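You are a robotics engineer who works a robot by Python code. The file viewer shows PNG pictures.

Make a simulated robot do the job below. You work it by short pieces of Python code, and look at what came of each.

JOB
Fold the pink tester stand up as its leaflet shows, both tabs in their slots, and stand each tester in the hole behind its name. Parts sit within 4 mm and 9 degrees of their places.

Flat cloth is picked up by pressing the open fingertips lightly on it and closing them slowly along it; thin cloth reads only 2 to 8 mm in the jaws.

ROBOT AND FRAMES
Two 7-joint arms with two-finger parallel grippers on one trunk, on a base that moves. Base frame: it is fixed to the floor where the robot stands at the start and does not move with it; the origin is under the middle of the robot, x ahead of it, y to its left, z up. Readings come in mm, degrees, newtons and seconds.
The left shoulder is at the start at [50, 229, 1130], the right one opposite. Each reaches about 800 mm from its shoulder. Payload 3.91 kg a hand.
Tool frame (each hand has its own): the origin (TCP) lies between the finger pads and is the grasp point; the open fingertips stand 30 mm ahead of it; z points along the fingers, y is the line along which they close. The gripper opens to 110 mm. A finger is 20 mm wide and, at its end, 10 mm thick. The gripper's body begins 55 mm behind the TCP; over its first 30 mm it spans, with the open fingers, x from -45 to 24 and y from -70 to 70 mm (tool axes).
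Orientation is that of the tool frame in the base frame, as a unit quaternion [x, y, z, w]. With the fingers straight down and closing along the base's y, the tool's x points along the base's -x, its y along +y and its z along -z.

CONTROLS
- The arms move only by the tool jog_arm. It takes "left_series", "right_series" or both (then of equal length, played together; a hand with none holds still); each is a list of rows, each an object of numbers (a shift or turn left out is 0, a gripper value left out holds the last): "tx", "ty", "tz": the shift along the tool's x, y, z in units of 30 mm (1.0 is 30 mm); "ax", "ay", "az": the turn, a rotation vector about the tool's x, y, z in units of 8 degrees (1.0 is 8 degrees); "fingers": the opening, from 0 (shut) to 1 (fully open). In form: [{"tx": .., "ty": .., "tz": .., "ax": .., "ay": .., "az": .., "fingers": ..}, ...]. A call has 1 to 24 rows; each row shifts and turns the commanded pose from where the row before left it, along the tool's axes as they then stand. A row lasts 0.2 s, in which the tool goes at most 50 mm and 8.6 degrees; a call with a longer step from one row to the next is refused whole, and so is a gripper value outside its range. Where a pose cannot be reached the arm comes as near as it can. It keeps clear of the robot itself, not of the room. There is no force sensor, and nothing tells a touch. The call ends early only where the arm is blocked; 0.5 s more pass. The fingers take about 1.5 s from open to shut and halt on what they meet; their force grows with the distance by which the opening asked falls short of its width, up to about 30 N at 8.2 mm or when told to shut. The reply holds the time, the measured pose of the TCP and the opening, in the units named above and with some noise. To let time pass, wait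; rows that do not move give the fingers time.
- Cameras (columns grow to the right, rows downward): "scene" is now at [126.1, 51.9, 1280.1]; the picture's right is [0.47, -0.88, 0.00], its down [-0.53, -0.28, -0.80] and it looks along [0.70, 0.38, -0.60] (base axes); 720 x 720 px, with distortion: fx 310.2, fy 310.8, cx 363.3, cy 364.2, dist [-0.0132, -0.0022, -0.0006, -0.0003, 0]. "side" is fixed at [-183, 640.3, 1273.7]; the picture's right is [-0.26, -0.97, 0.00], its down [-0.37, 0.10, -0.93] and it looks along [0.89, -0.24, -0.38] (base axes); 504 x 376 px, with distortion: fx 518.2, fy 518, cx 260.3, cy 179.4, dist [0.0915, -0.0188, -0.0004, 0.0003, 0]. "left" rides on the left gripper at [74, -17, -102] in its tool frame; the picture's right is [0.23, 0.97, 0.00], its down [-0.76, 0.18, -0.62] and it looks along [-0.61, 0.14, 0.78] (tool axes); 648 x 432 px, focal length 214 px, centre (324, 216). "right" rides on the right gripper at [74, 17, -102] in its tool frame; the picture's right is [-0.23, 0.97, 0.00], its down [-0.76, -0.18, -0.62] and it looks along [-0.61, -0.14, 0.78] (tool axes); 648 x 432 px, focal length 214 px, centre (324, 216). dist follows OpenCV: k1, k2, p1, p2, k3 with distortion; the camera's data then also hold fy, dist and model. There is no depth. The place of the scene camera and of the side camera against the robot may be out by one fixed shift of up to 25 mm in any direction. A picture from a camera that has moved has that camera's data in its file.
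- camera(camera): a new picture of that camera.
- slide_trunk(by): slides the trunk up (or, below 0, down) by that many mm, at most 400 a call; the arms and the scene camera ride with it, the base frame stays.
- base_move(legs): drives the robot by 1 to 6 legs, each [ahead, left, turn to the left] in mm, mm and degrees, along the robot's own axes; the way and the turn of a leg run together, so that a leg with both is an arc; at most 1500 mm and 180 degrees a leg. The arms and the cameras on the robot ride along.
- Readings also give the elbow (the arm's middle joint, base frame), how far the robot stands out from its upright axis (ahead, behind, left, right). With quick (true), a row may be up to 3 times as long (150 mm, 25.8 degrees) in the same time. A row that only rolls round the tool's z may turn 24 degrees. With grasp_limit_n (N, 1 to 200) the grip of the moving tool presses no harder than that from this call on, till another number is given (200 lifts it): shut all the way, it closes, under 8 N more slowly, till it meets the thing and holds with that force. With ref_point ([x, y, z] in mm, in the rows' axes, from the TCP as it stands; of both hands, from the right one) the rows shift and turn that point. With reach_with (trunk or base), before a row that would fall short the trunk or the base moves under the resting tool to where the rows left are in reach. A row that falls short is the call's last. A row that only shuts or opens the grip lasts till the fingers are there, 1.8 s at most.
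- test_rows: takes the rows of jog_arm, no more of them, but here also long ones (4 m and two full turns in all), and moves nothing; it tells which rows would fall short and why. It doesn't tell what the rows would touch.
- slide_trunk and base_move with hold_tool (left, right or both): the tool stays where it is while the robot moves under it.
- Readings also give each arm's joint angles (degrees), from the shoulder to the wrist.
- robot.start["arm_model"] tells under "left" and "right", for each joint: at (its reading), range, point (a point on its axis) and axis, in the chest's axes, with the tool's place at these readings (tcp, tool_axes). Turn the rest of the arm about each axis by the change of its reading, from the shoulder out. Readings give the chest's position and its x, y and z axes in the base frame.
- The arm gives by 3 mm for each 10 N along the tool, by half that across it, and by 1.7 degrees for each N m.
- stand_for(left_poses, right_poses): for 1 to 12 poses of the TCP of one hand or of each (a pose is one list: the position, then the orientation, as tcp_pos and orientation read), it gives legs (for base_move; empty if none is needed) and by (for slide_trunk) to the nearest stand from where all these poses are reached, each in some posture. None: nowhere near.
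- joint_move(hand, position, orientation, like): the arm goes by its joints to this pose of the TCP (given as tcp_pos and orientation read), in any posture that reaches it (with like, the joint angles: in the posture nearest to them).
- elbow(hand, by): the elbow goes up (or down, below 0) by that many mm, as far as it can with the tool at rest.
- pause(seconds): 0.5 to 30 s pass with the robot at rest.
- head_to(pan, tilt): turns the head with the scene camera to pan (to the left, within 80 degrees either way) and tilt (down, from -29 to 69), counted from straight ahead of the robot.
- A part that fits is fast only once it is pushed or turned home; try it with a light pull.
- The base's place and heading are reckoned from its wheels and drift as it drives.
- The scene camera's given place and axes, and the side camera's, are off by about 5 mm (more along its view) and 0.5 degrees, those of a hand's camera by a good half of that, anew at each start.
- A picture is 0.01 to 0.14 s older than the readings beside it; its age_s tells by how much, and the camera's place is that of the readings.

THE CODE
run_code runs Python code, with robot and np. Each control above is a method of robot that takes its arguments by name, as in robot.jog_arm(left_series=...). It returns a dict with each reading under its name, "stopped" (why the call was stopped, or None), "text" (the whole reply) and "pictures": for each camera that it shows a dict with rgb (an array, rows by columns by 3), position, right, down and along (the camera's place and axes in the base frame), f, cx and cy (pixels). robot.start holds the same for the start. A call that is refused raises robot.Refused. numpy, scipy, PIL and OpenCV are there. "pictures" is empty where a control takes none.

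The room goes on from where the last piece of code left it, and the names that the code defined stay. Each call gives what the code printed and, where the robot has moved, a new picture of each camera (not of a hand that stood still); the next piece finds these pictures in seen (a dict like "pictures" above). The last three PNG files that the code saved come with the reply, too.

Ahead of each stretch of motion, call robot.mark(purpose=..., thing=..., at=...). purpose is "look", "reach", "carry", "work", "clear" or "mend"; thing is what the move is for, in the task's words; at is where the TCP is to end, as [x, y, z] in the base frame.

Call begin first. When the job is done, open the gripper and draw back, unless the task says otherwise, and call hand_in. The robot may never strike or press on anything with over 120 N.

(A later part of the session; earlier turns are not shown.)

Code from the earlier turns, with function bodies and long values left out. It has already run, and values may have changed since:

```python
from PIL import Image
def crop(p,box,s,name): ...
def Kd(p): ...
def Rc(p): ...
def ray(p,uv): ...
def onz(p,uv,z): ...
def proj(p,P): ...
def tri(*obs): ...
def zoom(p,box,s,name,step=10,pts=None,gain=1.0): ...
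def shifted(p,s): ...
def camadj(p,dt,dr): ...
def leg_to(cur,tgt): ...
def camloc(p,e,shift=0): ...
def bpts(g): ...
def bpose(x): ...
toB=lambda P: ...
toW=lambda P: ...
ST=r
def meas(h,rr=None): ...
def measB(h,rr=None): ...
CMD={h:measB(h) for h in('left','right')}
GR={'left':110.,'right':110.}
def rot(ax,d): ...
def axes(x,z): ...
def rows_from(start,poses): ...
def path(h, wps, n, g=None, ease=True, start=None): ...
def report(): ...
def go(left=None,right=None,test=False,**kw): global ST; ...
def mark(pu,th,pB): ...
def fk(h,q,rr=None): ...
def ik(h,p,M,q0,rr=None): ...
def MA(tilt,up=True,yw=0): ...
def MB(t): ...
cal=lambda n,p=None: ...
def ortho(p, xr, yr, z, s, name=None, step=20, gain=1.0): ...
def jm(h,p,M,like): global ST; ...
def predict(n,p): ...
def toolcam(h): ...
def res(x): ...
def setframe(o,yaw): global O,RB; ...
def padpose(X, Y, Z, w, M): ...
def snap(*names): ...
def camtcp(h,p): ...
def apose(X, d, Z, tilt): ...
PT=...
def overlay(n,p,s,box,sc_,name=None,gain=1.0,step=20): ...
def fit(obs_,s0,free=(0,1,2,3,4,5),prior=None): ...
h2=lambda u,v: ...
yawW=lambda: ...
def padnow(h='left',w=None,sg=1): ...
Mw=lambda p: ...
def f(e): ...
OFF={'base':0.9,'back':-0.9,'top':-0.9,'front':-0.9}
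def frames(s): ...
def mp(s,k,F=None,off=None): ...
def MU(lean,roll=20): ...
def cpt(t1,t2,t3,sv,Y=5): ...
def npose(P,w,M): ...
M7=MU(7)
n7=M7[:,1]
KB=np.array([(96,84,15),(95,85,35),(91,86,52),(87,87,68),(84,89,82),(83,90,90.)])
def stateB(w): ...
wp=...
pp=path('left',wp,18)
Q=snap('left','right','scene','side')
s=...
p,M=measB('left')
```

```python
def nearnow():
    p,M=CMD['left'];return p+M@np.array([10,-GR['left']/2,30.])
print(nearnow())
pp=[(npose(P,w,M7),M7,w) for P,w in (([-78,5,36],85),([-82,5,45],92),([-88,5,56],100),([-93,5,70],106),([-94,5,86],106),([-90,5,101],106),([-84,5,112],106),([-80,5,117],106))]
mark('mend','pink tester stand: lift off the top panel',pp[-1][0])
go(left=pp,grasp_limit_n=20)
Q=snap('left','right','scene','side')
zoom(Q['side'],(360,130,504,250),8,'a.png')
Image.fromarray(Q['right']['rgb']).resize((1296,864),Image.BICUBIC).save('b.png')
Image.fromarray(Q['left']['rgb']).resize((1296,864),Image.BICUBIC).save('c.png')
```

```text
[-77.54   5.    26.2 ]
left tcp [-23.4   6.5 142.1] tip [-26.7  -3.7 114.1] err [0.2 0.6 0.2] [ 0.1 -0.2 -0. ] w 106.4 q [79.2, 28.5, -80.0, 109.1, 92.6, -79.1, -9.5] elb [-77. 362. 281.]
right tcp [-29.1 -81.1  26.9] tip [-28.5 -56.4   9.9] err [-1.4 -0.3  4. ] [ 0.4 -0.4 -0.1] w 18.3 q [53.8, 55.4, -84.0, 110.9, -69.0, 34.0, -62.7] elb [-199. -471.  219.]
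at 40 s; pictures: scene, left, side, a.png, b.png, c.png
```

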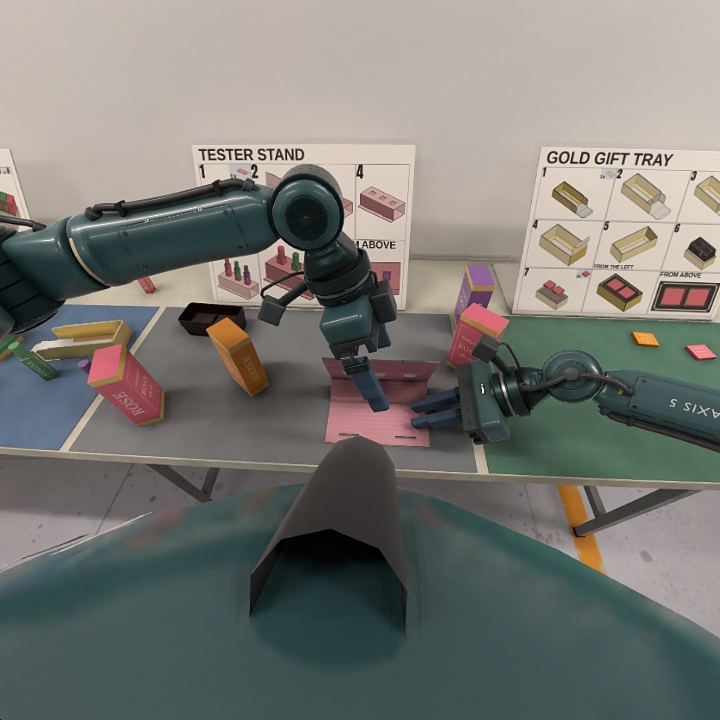

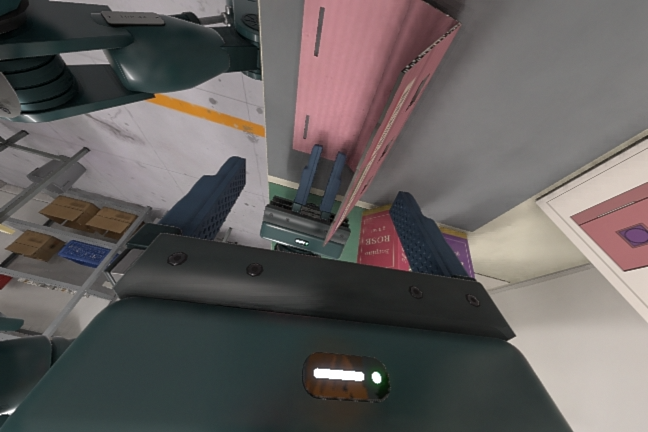

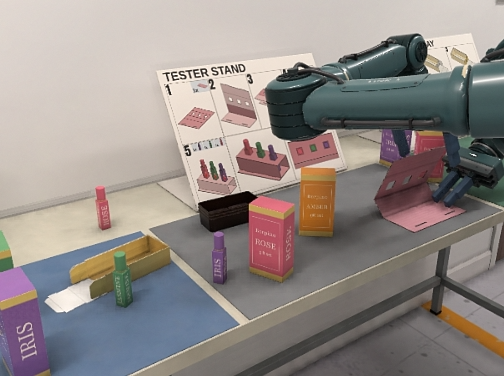

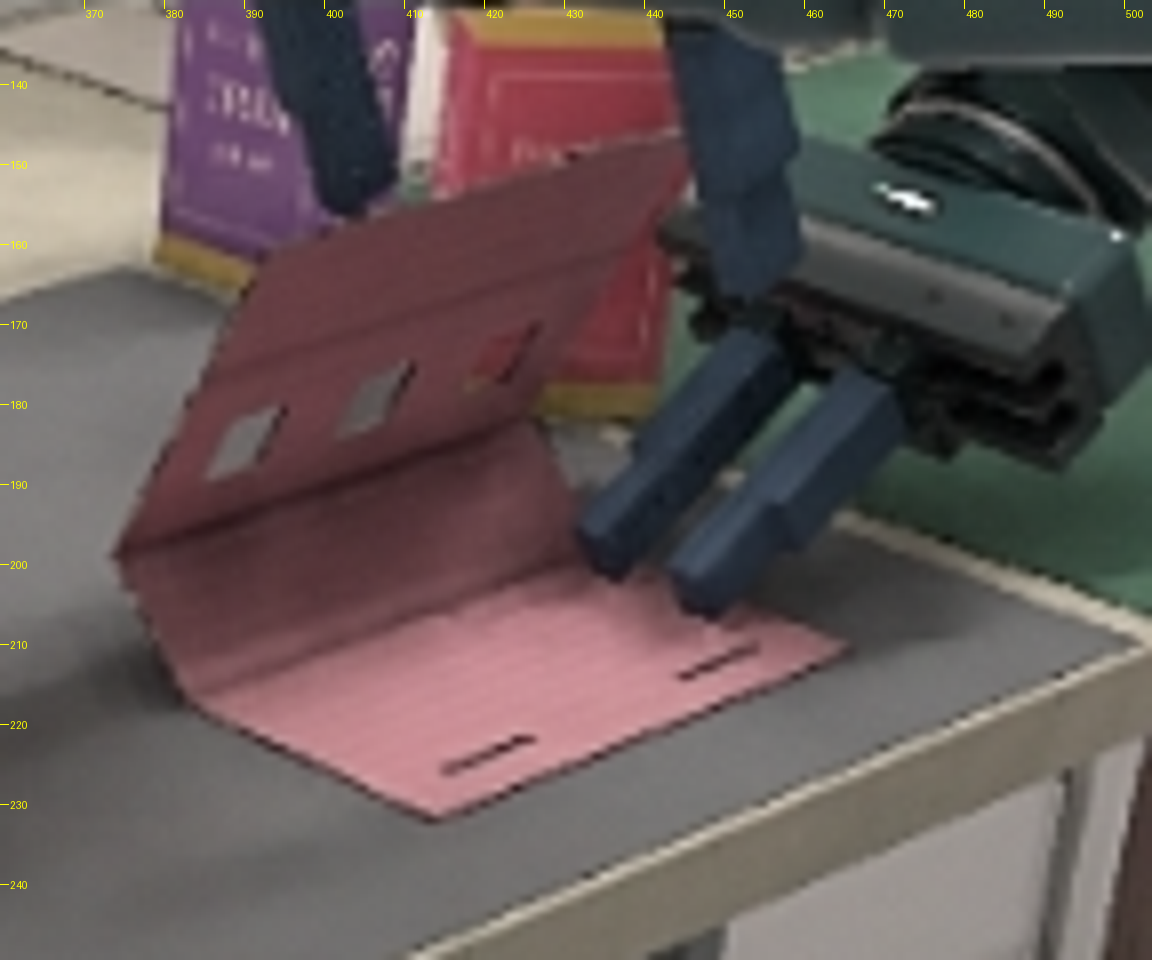

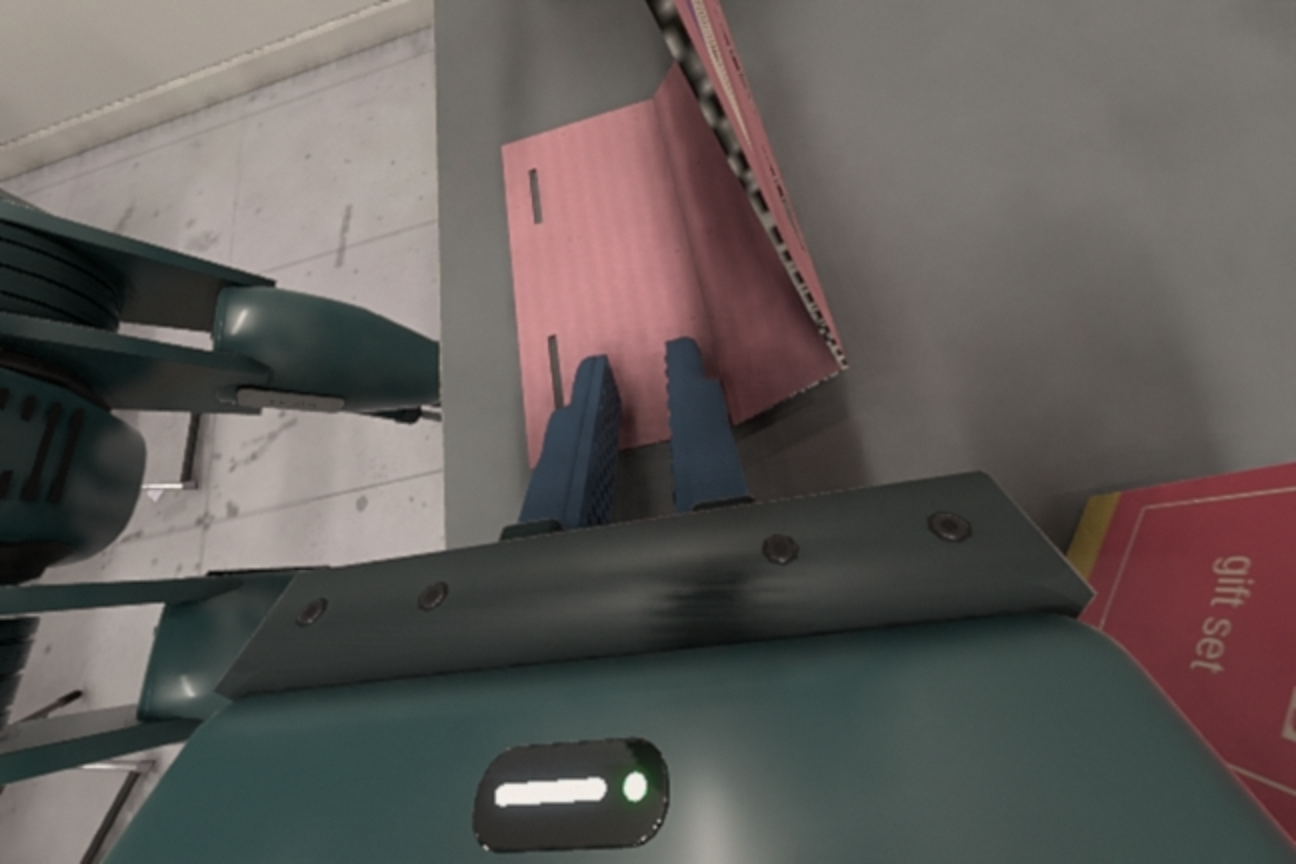

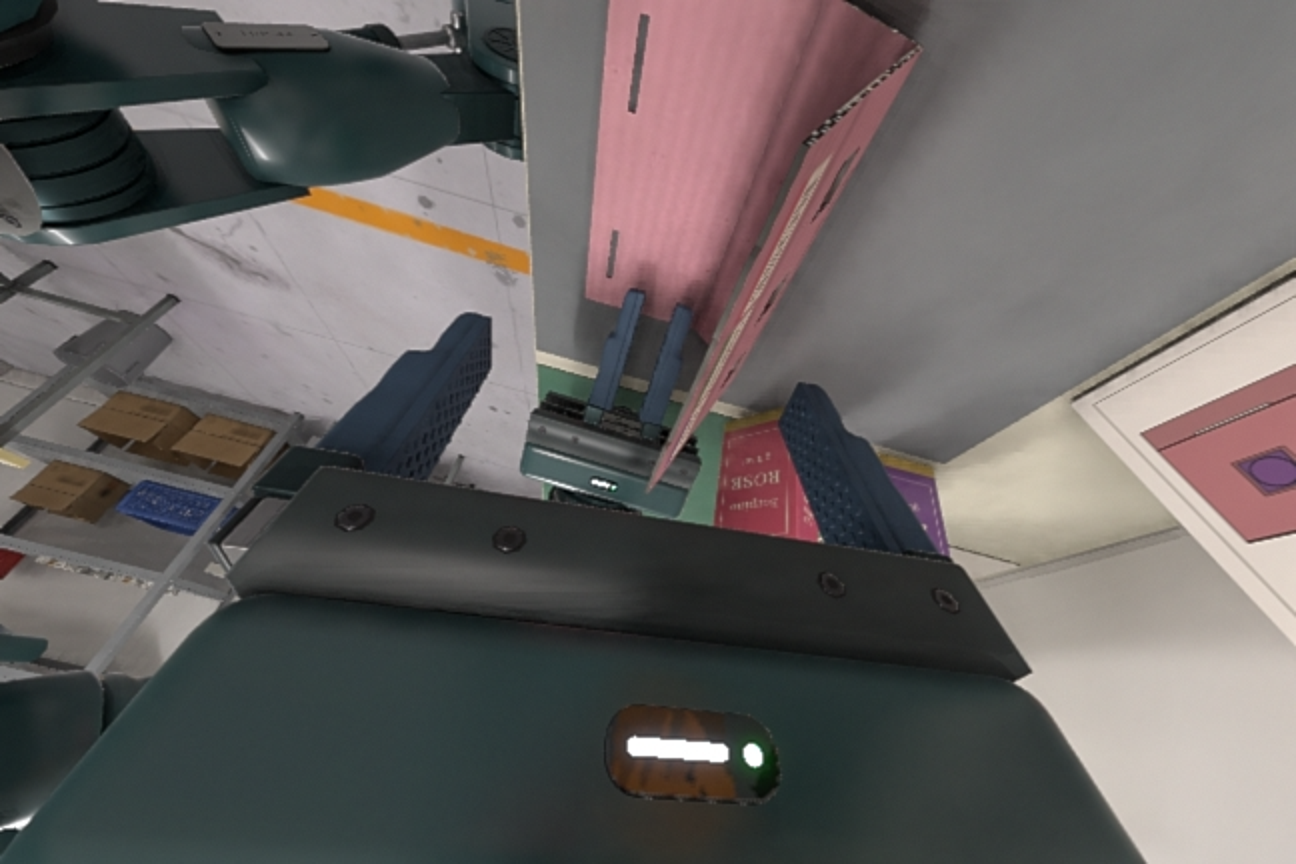

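```python
Q12=Q
s=fit([('side',Q['side'],dict(NL=(413.5,232),NR=(466.3,210.7),c1L=(383.3,217.3),c2L=(373.2,199),FL=(392.3,162.3),c3L=(384,177.7),c2R=(426.3,181.7),h1nl=(385,189.5))),
       ('right',Q['right'],dict(NL=h2(501,146),c1L=h2(652,99),c2R=h2(848,367),c1R=h2(735,426),slotL_l=h2(532,169),slotL_r=h2(539,223),slotR_l=h2(552,335),c2L=h2(677,62))),
       ('left',Q['left'],dict(NR=h2(586,297),FL=h2(811,146),c2L=h2(922,47),FR=h2(649,492),slotL_l=h2(645,15),slotL_r=h2(633,112),slotR_l=h2(616,230),slotR_r=h2(609,278))))],[0,0,0,48,65,0],free=range(7),prior=[10,10,5,60,60,3,3,3,2])
overlay('left',Q['left'],s,(260,0,500,270),3.5,'a.png')
print({k:mp(s,k).round(1) for k in('c2R','c2L','c3R','FR','FL')})
```

```text
Traceback (most recent call last):
  File "code40", line 5
    ('left',Q['left'],dict(NR=h2(586,297),FL=h2(811,146),c2L=h2(922,47),FR=h2(649,492),slotL_l=h2(645,15),slotL_r=h2(633,112),slotR_l=h2(616,230),slotR_r=h2(609,278))))],[0,0,0,48,65,0],free=range(7),prior=[10,10,5,60,60,3,3,3,2])
                                                                                                                                                                       ^
SyntaxError: closing parenthesis ')' does not match opening parenthesis '[' on line 3
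at 40 s; pictures: none, as the robot has not moved
```

```python
Q12=Q
o1=dict(NL=(413.5,232),NR=(466.3,210.7),c1L=(383.3,217.3),c2L=(373.2,199),FL=(392.3,162.3),c3L=(384,177.7),c2R=(426.3,181.7),h1nl=(385,189.5))
o2=dict(NL=h2(501,146),c1L=h2(652,99),c2R=h2(848,367),c1R=h2(735,426),slotL_l=h2(532,169),slotL_r=h2(539,223),slotR_l=h2(552,335),c2L=h2(677,62))
o3=dict(NR=h2(586,297),FL=h2(811,146),c2L=h2(922,47),FR=h2(649,492),slotL_l=h2(645,15),slotL_r=h2(633,112),slotR_l=h2(616,230),slotR_r=h2(609,278))
s=fit([('side',Q['side'],o1),('right',Q['right'],o2),('left',Q['left'],o3)],[0,0,0,48,65,0],free=range(7),prior=[10,10,5,60,60,3,3,3,2])
overlay('left',Q['left'],s,(260,0,500,270),3.5,'a.png')
print({k:mp(s,k).round(1) for k in('c2R','c2L','c3R','FR','FL')})
```

```text
fit [-3.   0.6  1.4 44.7 67.7 -0.7 -0.2  0.   0. ] cost 79.8 n 24
{'c2R': array([ 29.4, -78.3,  30.5]), 'c2L': array([25.6, 81.3, 29.8]), 'c3R': array([  6.4, -78.6,  86.1]), 'FR': array([ -8.5, -78.8, 123.5]), 'FL': array([-12.4,  80.7, 122.9])}
at 40 s; pictures: a.png
```

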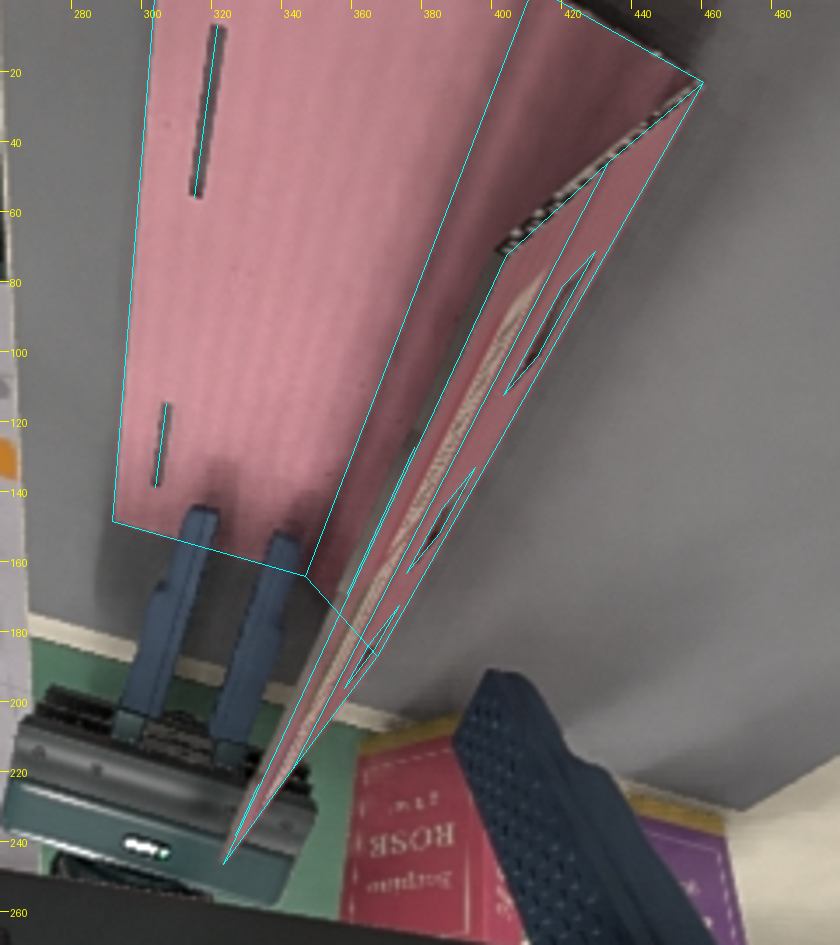

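```python
setframe(toW([-3.0,0.6,0]),yawW()+1.4)
print(nearnow(),cpt(45,68,-1,40.3),cpt(45,68,-1,30))
w=106
wp=[(npose([-45,5,133],w,M7),M7),(npose([-5,5,135],w,M7),M7),(npose([13,5,126],w,M7),M7),(npose(cpt(46,69,-.5,29)+10*n7+[1,0,0],w,M7),M7)]
pp=path('left',wp,9)
pp.append((npose(cpt(52,74,2,29)+10*n7,w,M7),M7,None))
for p,N,_ in pp: print((p+N@np.array([10,-w/2,30])).round(0),end=' ')
mark('mend','pink tester stand: front panel',pp[-1][0])
t=go(left=pp,test=True)
if 'every row' in t['text']:
    go(left=pp)
    Q=snap('left','right','scene','side')
    overlay('side',Q['side'],[0,0,0,52,74,2],(350,120,494,240),8,'a.png')
    overlay('left',Q['left'],[0,0,0,52,74,2],(100,0,420,270),3.5,'b.png')
```

```text
[-76.87   6.28 117.  ] [ -8.23   5.   123.07] [ -4.37   5.   113.52]
[-69.   6. 122.] [-59.   6. 129.] [-46.   5. 133.] [-32.   5. 134.] [-16.   5. 135.] [ -1.   5. 134.] [ 13.   5. 127.] [ 11.   5. 119.] [  3.   5. 111.] [-17.   5. 104.] every row is in reach
left tcp [ 39.2   6.9 130.3] tip [ 35.7  -3.4 102.3] err [-0.4  1.   1.2] [0.  0.  0.1] w 106.4 q [79.4, 25.5, -80.2, 95.4, 94.1, -79.4, -19.0] elb [-60. 345. 279.]
right tcp [-28.1 -81.1  26.9] tip [-26.9 -56.5   9.9] err [-1.4 -0.4  4. ] [ 0.4 -0.4 -0.1] w 18.3 q [54.2, 55.6, -84.0, 111.3, -69.1, 34.2, -62.2] elb [-204. -467.  220.]
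at 42 s; pictures: scene, left, side, a.png, b.png
```

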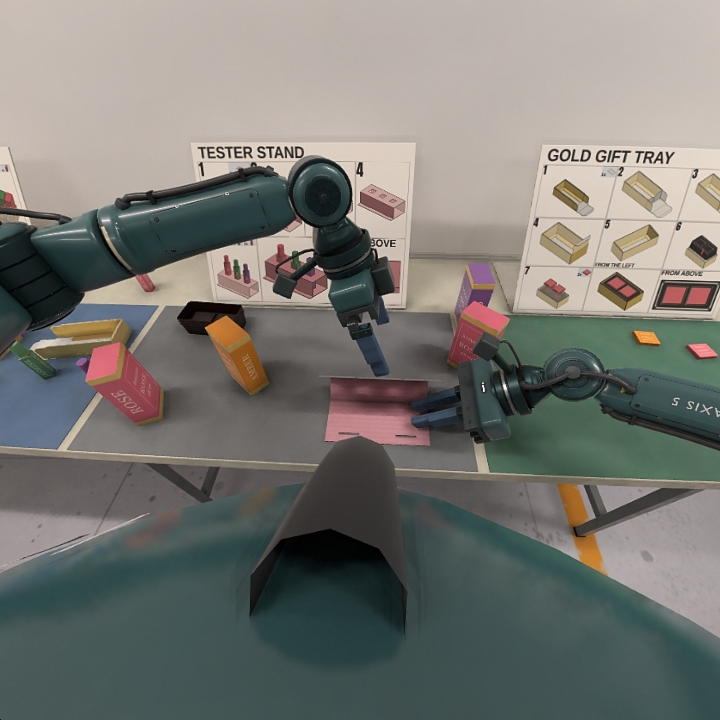

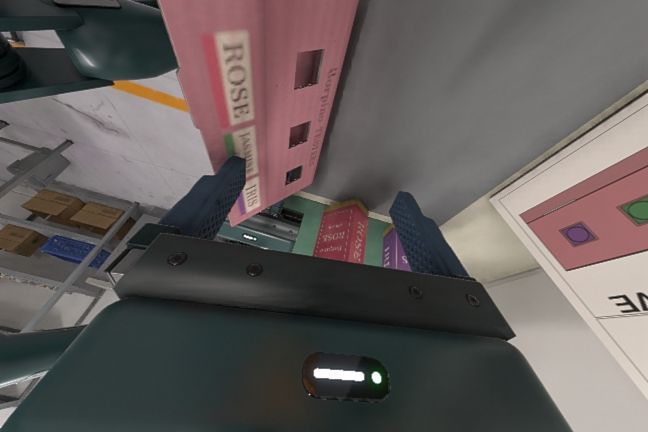

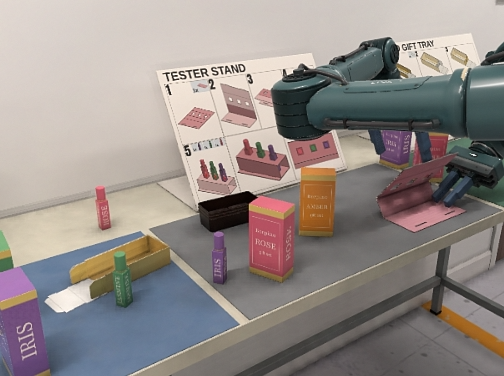

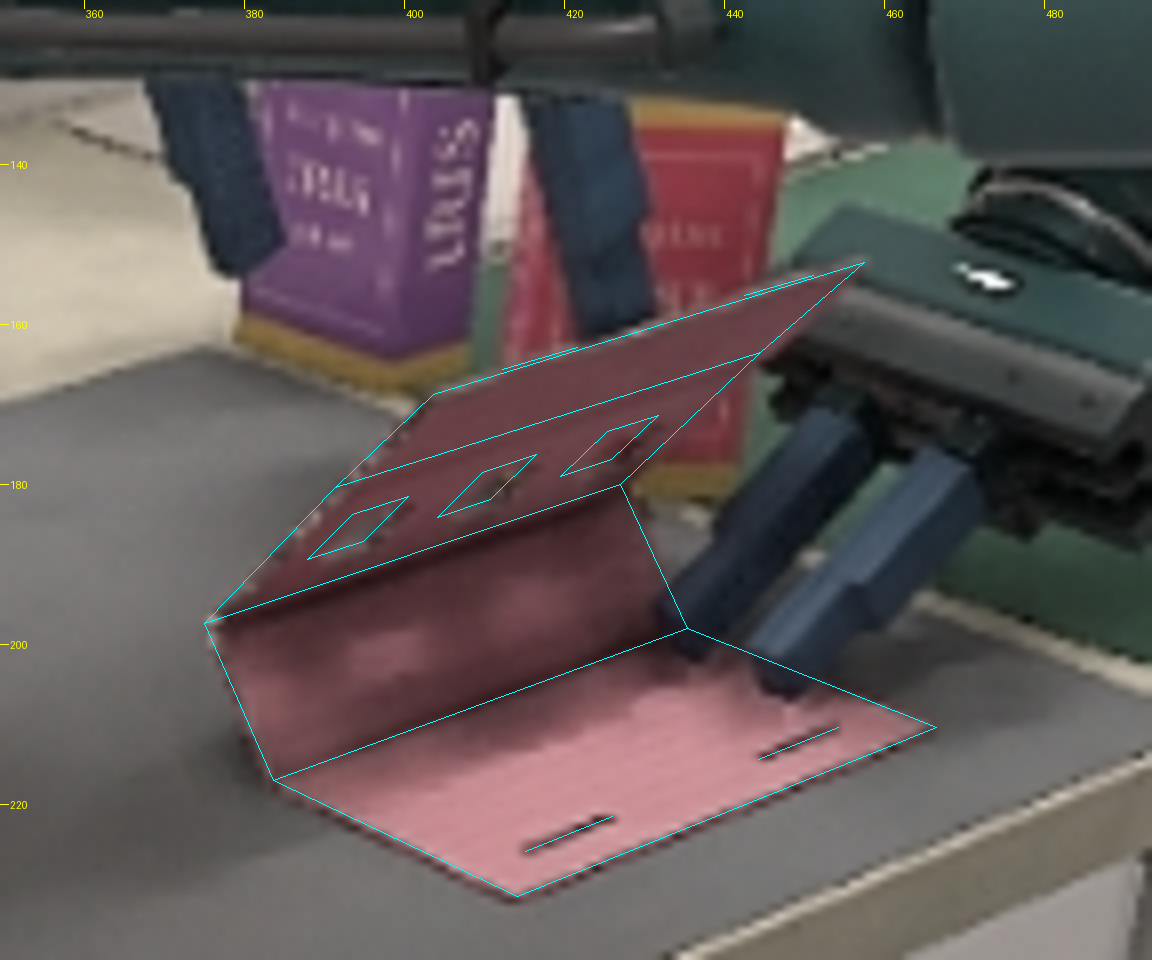

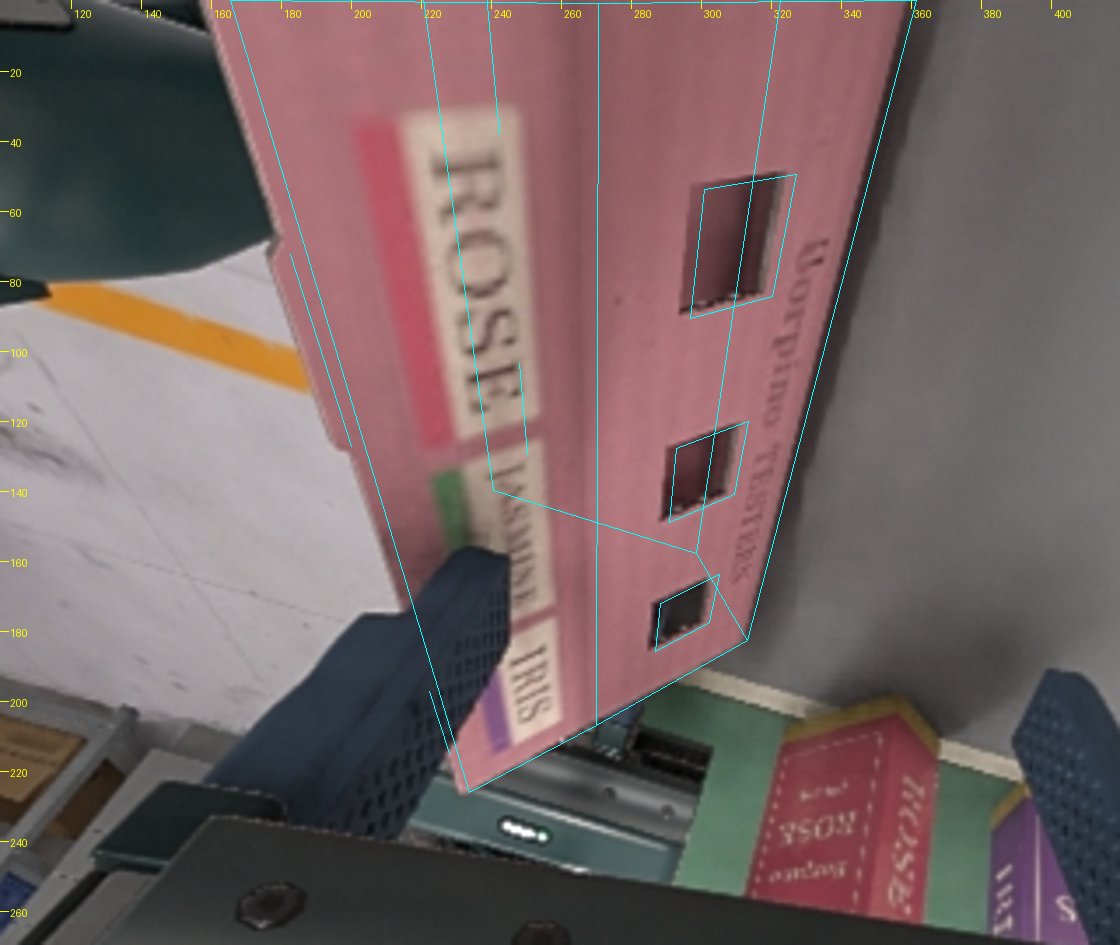

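```python
def wB(P): return float((np.array([0,0,.4])-P)@n7+0.9)
pp=[]
for t,sv,outer,w in (((55.5,77,3),29,1,106),((60,81.5,5),29.5,1,106),((65,86,7),30,1,106),((70,90,9),31,1,106),((74.5,94,11),21.5,0,106),((78,97.5,13),22,0,101),((80.5,101,15),22,0,94),((83,100,24),23,0,87),((83,100,36),24.5,0,81),((83,97.5,50),26,0,None)):
    P=cpt(*t,sv)+10*n7*outer
    if w is None:w=wB(P)+0.5
    pp.append((npose(P,w,M7),M7,w));print(P.round(1),round(w,1),round(wB(P),1),'far',(P+w*n7).round(0))
mark('work','pink tester stand: fold the front panel down',pp[-1][0])
go(left=pp,grasp_limit_n=14)
Q=snap('left','right','scene','side')
sg=[0,0,0,83,97.5,50]
overlay('side',Q['side'],sg,(360,140,494,245),8,'a.png')
overlay('left',Q['left'],sg,(190,0,510,270),3.5,'b.png')
overlay('right',Q['right'],sg,(190,0,430,270),3.5,'c.png')
```

```text
[-27.1   5.   99. ] 106 39.8 far [78.  5. 86.]
[-40.4   5.   89.9] 106 51.9 far [65.  5. 77.]
[-52.5   5.   78.3] 106 62.5 far [53.  5. 65.]
[-62.6   5.   65.8] 106 71.0 far [43.  5. 53.]
[-69.3   5.   53.8] 106 76.2 far [36.  5. 41.]
[-73.2   5.   43.6] 101 78.8 far [27.  5. 31.]
[-74.6   5.   34.7] 94 79.1 far [19.  5. 23.]
[-75.9   5.   29.1] 87 79.8 far [10.  5. 18.]
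[-74.6   5.   24. ] 81 77.9 far [ 6.  5. 14.]
[-72.3   5.   21.9] 75.8 75.3 far [ 3.  5. 13.]
left tcp [-31.3   4.8  48.9] tip [-34.8  -5.4  20.9] err [-0.4 -1.1  0.3] [0.2 0.3 0.3] w 77.3 q [70.8, 28.9, -87.3, 108.0, 82.6, -70.6, -9.9] elb [-76. 362. 238.]
right tcp [-28.  -81.5  26.8] tip [-26.8 -56.7   9.9] err [-1.4 -0.7  3.9] [ 0.8 -0.5 -0.1] w 18.3 q [53.9, 55.6, -83.9, 111.0, -68.9, 34.1, -62.8] elb [-204. -467.  220.]
at 45 s; pictures: scene, left, side, a.png, b.png, c.png
```

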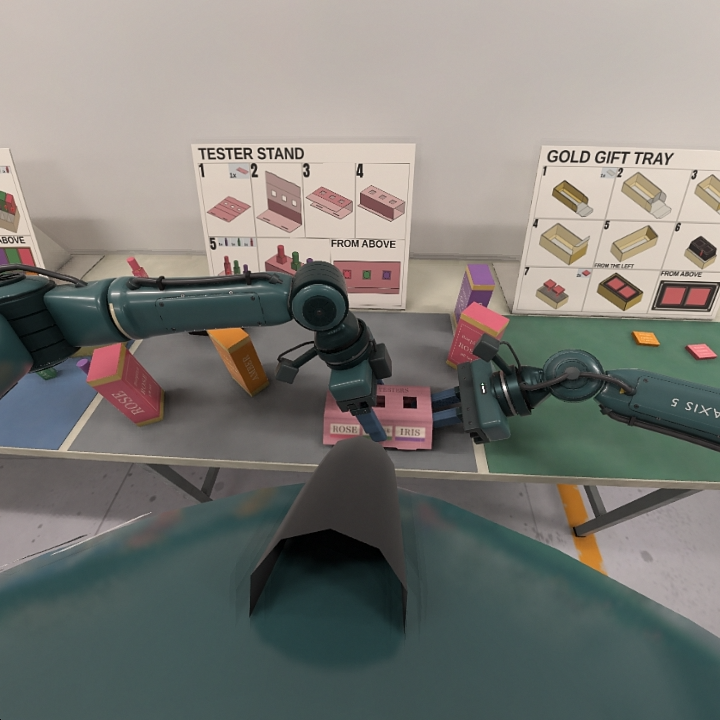

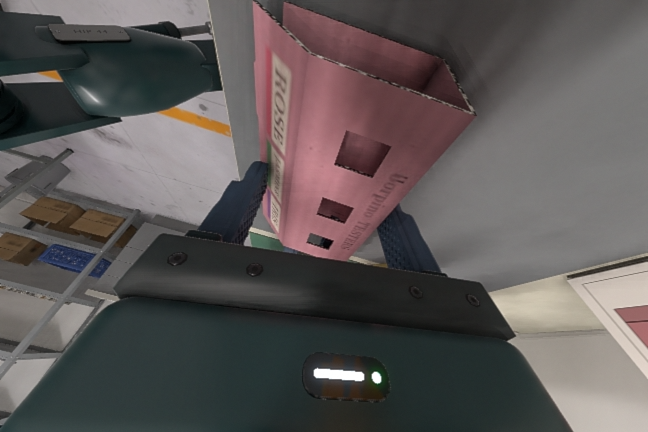

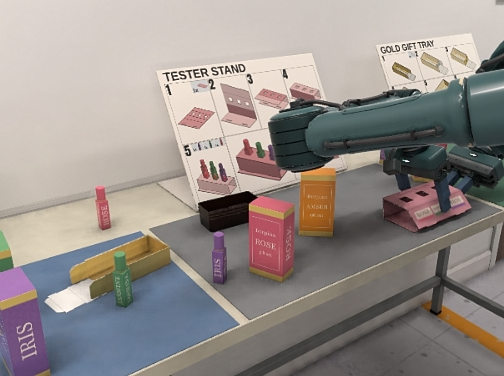

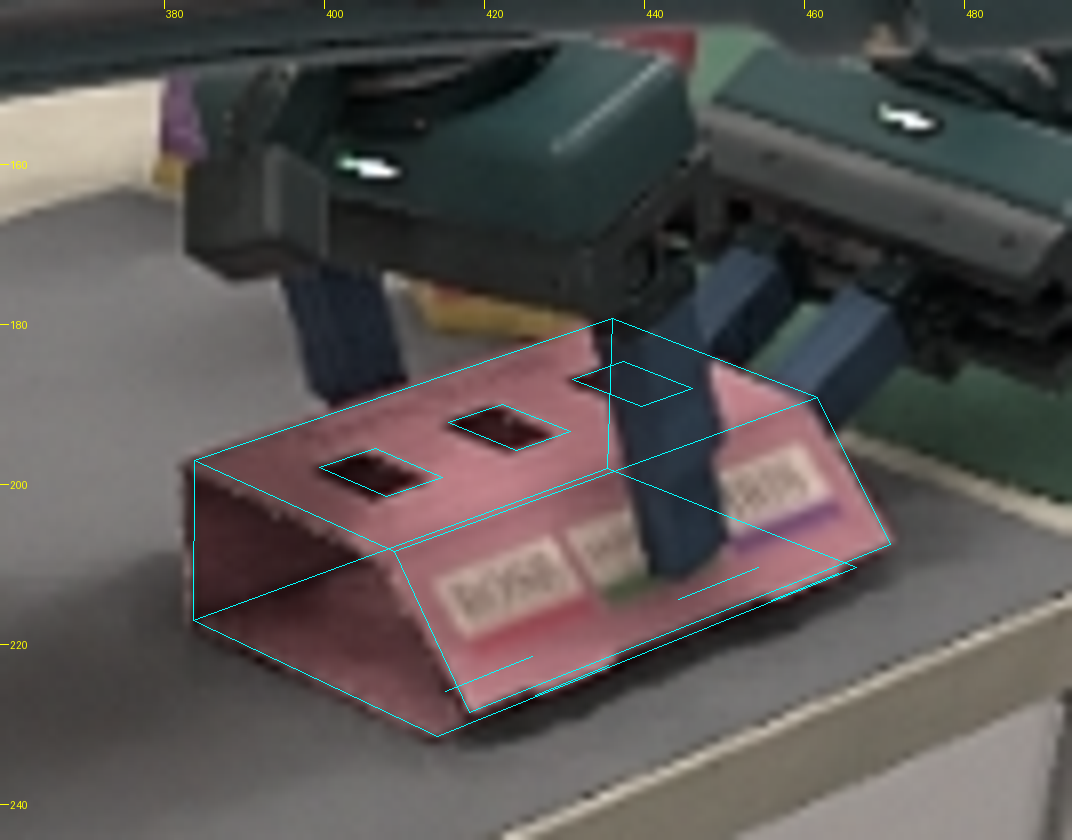

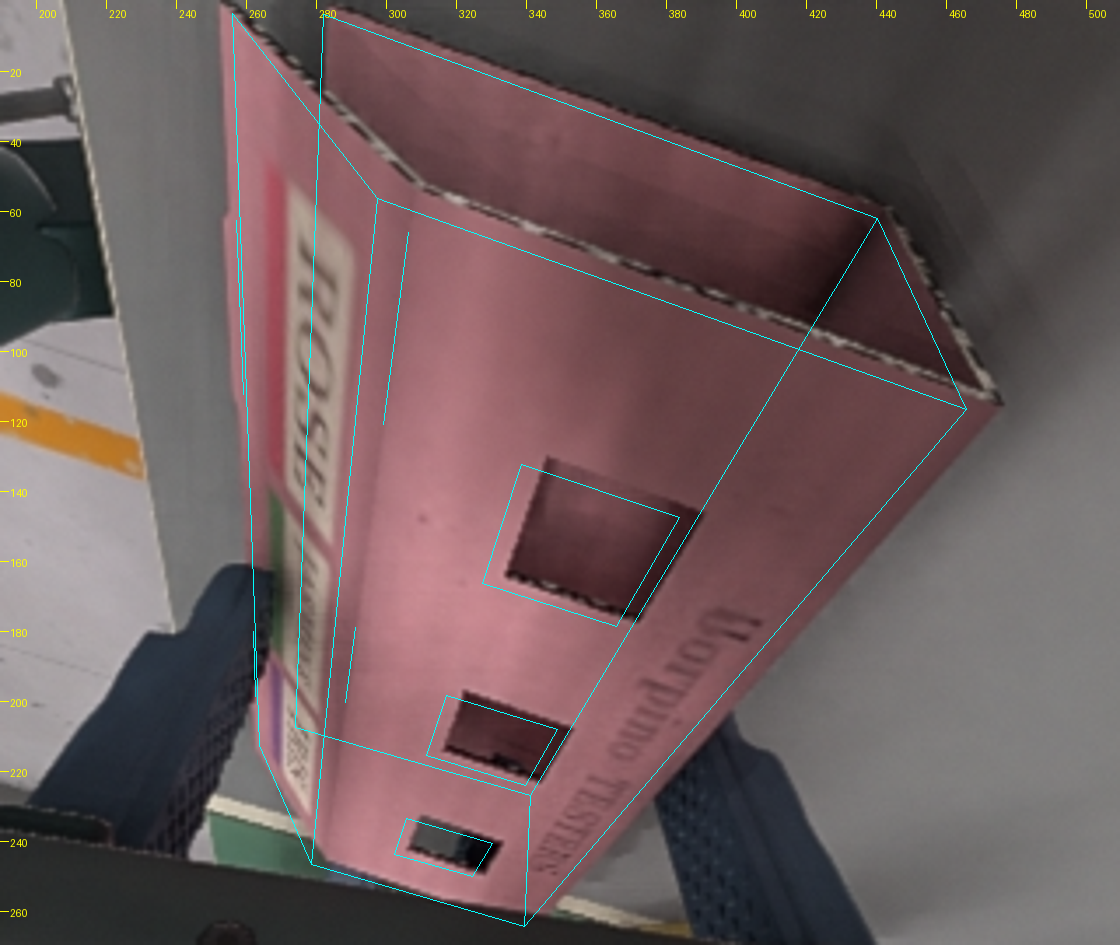

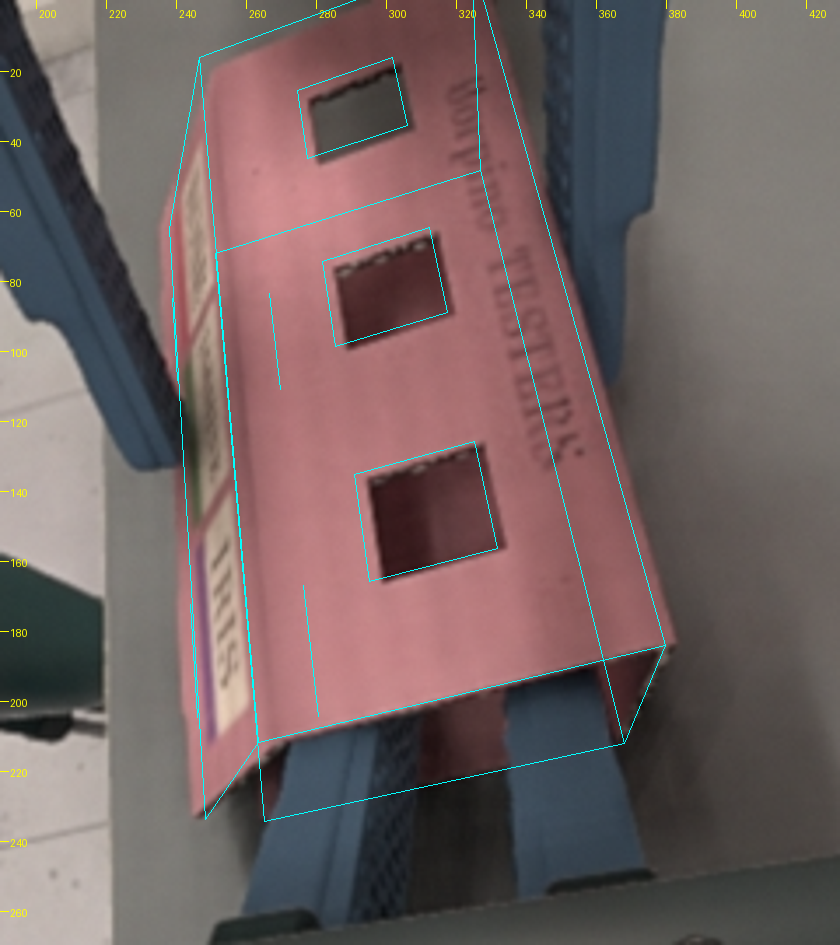

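```python
Q13=Q
zoom(Q['left'],(240,0,490,130),5,'a.png',gain=1.3)
zoom(Q['right'],(230,165,400,250),7,'b.png',gain=1.3)
zoom(Q['scene'],(312,378,452,460),8,'c.png',gain=1.2)
```

```text
at 45 s; pictures: a.png, b.png, c.png
```

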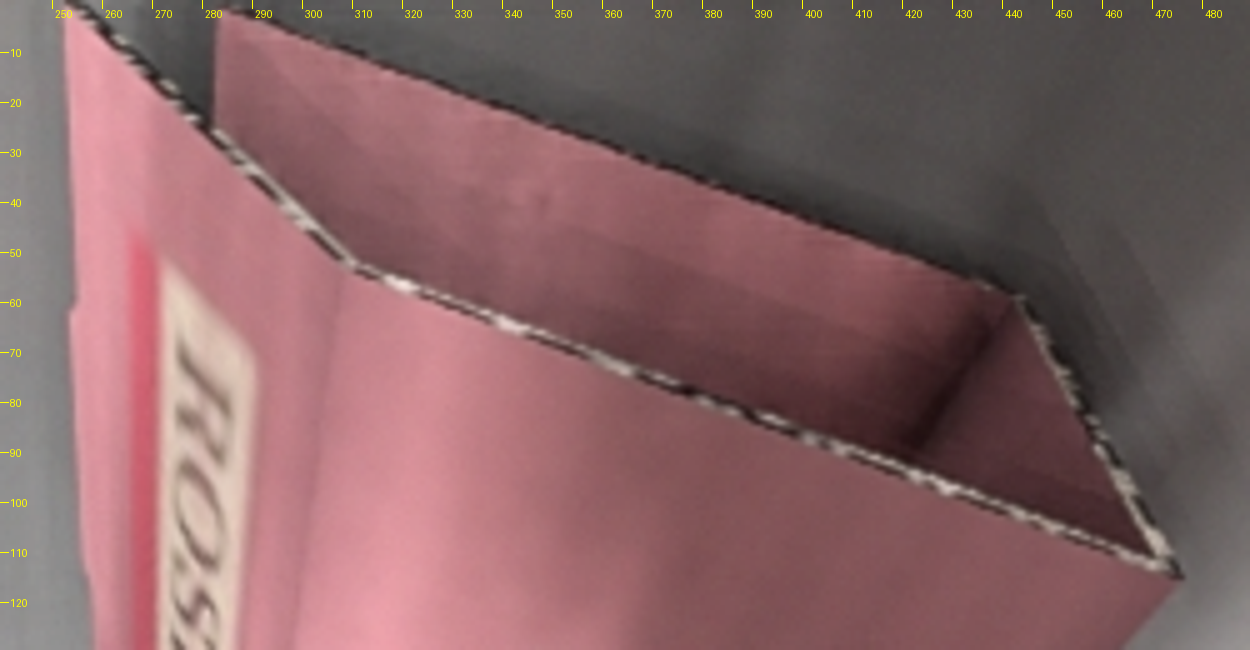

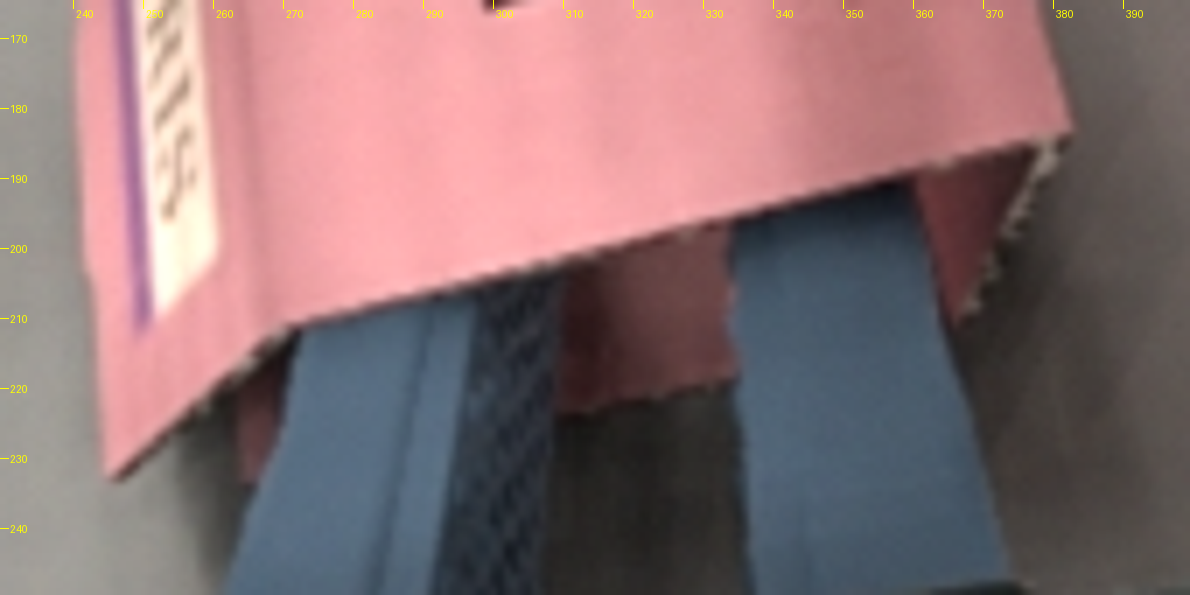

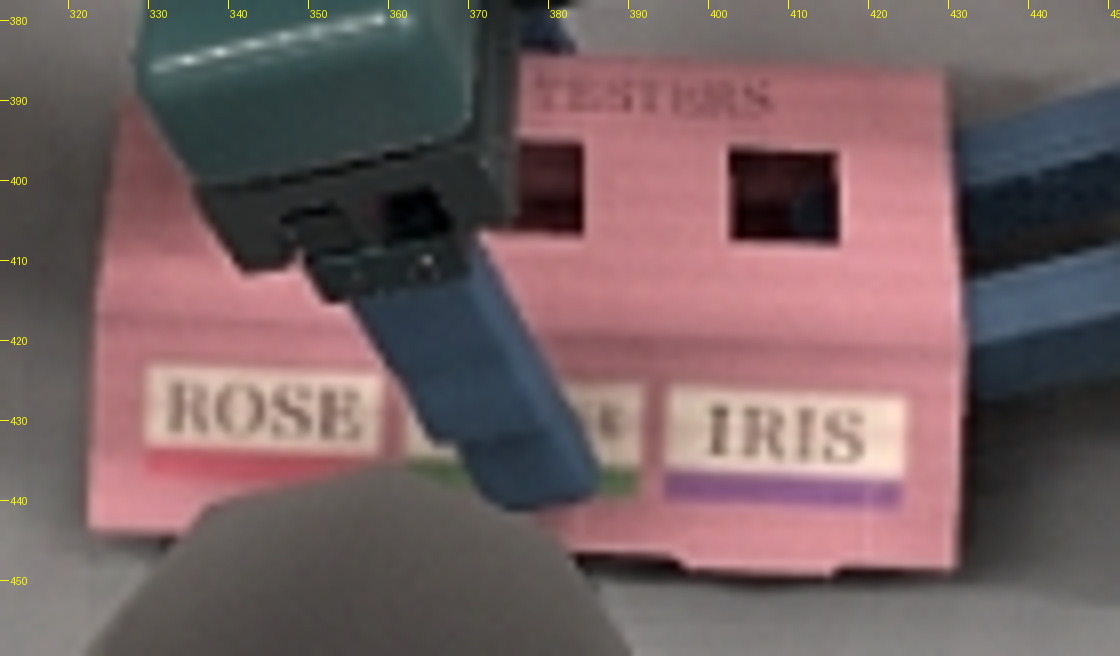

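```python
def mp(s,k,F=None,off=None):
    if k.endswith('_m'):k=k[:-2];off=0
    F=F or frames(s);n,u,v=PT[k];o,M=F[n];return o+M@np.array([u,v,OFF[n] if off is None else off])
o1=dict(NL_m=(283.3,1),c1L_m=(443,58.5),c2L_m=(473,112.5),c3L_m=(309.5,52.3),FL=(252.3,0),h1fl=(346,130),h1nl=(390.5,146),h1fr=(334,164),h1nr=(372,177.3),h2fl=(322,197),h2nl=(353,207.3),h2fr=(316.3,214),h2nr=(344,223))
o2=dict(FR=(244.7,233.2),c3R_m=(270,211.5),c2R_m=(380.3,184.7),c1R_m=(367,211),NR=(263.7,233.6),h3fl=(294.5,135.7),h3nl=(328,126),h3fr=(298.5,166),h3nr=(334.5,156))
o3=dict(FL=(322.3,443.7),FR=(431.3,449),c2R=(429.7,386.3),h3nl=(402.5,395.7),h3nr=(416,396.4),h3fl=(402.6,407.3),h3fr=(416.5,407.9))
s=fit([('left',Q['left'],o1),('right',Q['right'],o2),('scene',Q['scene'],o3)],[0,0,0,80,100,48],free=range(8))
def show(s):
    print({k:mp(s,k).round(1) for k in('c2R_m','c2L_m','c3R_m','c3L_m','tabL_l_m','tabR_r_m','slotL_l','slotR_r','NL','NR')})
    p,M=CMD['left'];w=ST['left_gripper_width'];P=p+M@[10,-w/2,30];o,F=frames(s)['front'];print('near corner',P.round(1),'in front panel',(F.T@(P-o)).round(1))
show(s)
overlay('left',Q['left'],s,(190,0,510,270),3.5,'a.png')
```

```text
fit [  0.    0.8  -0.   81.3 101.7  41.4  -0.1   1.    0. ] cost 8.8 n 29
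{'c2R_m': array([  7. , -79. ,  41.7]), 'c2L_m': array([ 7.1, 80.6, 41.5]), 'c3R_m': array([-53.1, -78.9,  39.6]), 'c3L_m': array([-53.1,  80.7,  39.4]), 'tabL_l_m': array([-83.7,  58.3,  10.4]), 'tabR_r_m': array([-83.8, -56.7,  10.6]), 'slotL_l': array([-59.9,  60.6,   2.3]), 'slotR_r': array([-59.9, -59. ,   2.5]), 'NL': array([-73.7,  80.6,   2.5]), 'NR': array([-73.8, -79. ,   2.7])}
near corner [-73.1   5.   22. ] in front panel [26.6  4.2 -1. ]
at 45 s; pictures: a.png
```

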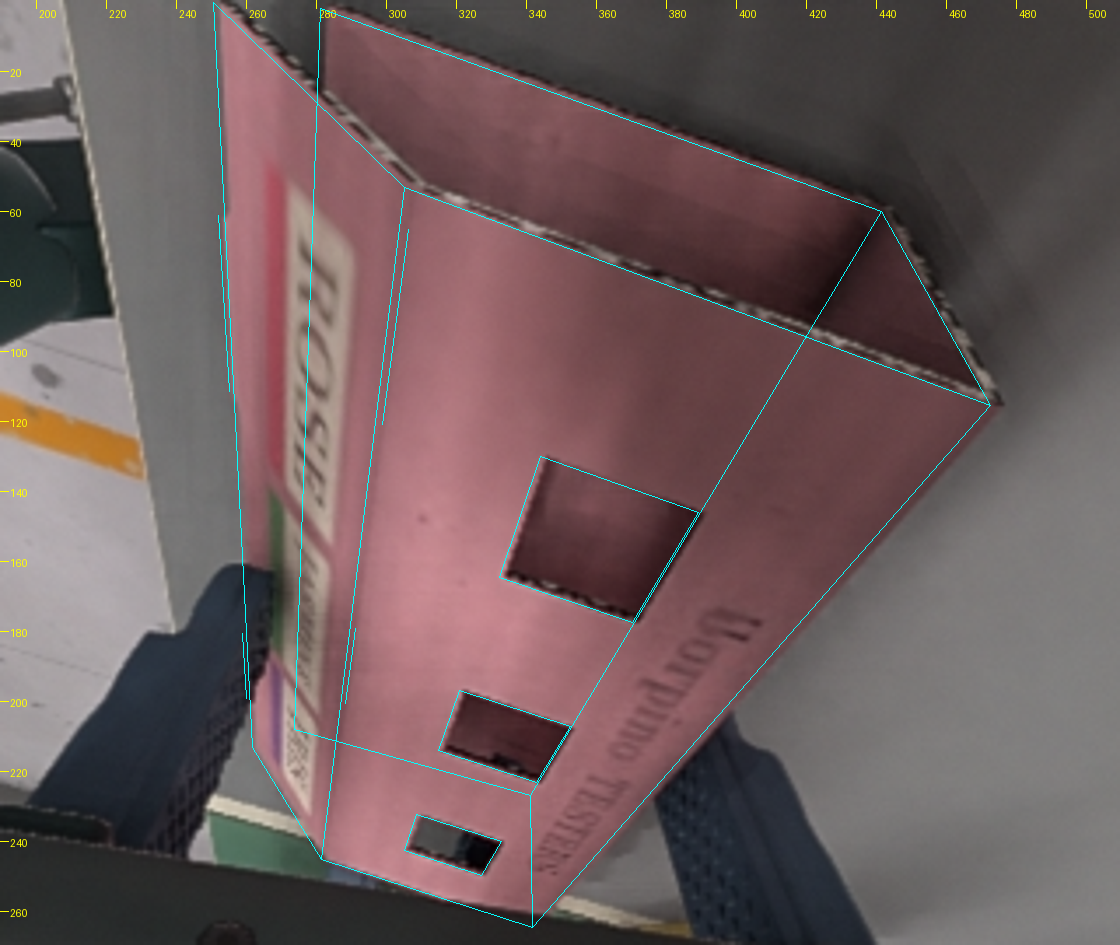

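```python
pp=[]
for t in ((83,98,53),(83,95,64)):
    P=cpt(*t,26.3);w=wB(P)+0.2
    pp.append((npose(P,w,M7),M7,w-1.8));print(P.round(1),round(w,1),mp([0,0,0,*t],'tabL_l_m').round(1))
pp.append((pp[-1][0],M7,None))
mark('work','pink tester stand: fold the front panel down',pp[-1][0])
go(left=pp,grasp_limit_n=14)
Q=snap('left','right','scene','side')
sg=[0,0.8,0,83,95,64]
overlay('side',Q['side'],sg,(360,170,494,245),8,'a.png')
zoom(Q['left'],(240,0,490,190),5,'b.png',gain=1.3)
zoom(Q['right'],(230,115,400,250),7,'c.png',gain=1.2)
```

```text
[-71.3   5.   20.1] 74.3 [-79.9  57.5   6.7]
[-68.2   5.   21.2] 71.3 [-74.9  57.5   6.7]
left tcp [-28.5   5.4  48.2] tip [-32.1  -4.9  20.2] err [ 0.4 -0.5 -0. ] [0.  0.3 0.3] w 70.8 q [70.7, 28.8, -87.1, 107.5, 82.7, -70.5, -10.4] elb [-76. 365. 235.]
right tcp [-28.3 -81.5  26.8] tip [-27.1 -56.8   9.9] err [-1.6 -0.8  3.9] [ 0.6 -0.4 -0.2] w 18.2 q [53.9, 55.6, -83.9, 111.1, -68.9, 34.1, -62.7] elb [-204. -467.  220.]
at 45 s; pictures: scene, left, side, a.png, b.png, c.png
```

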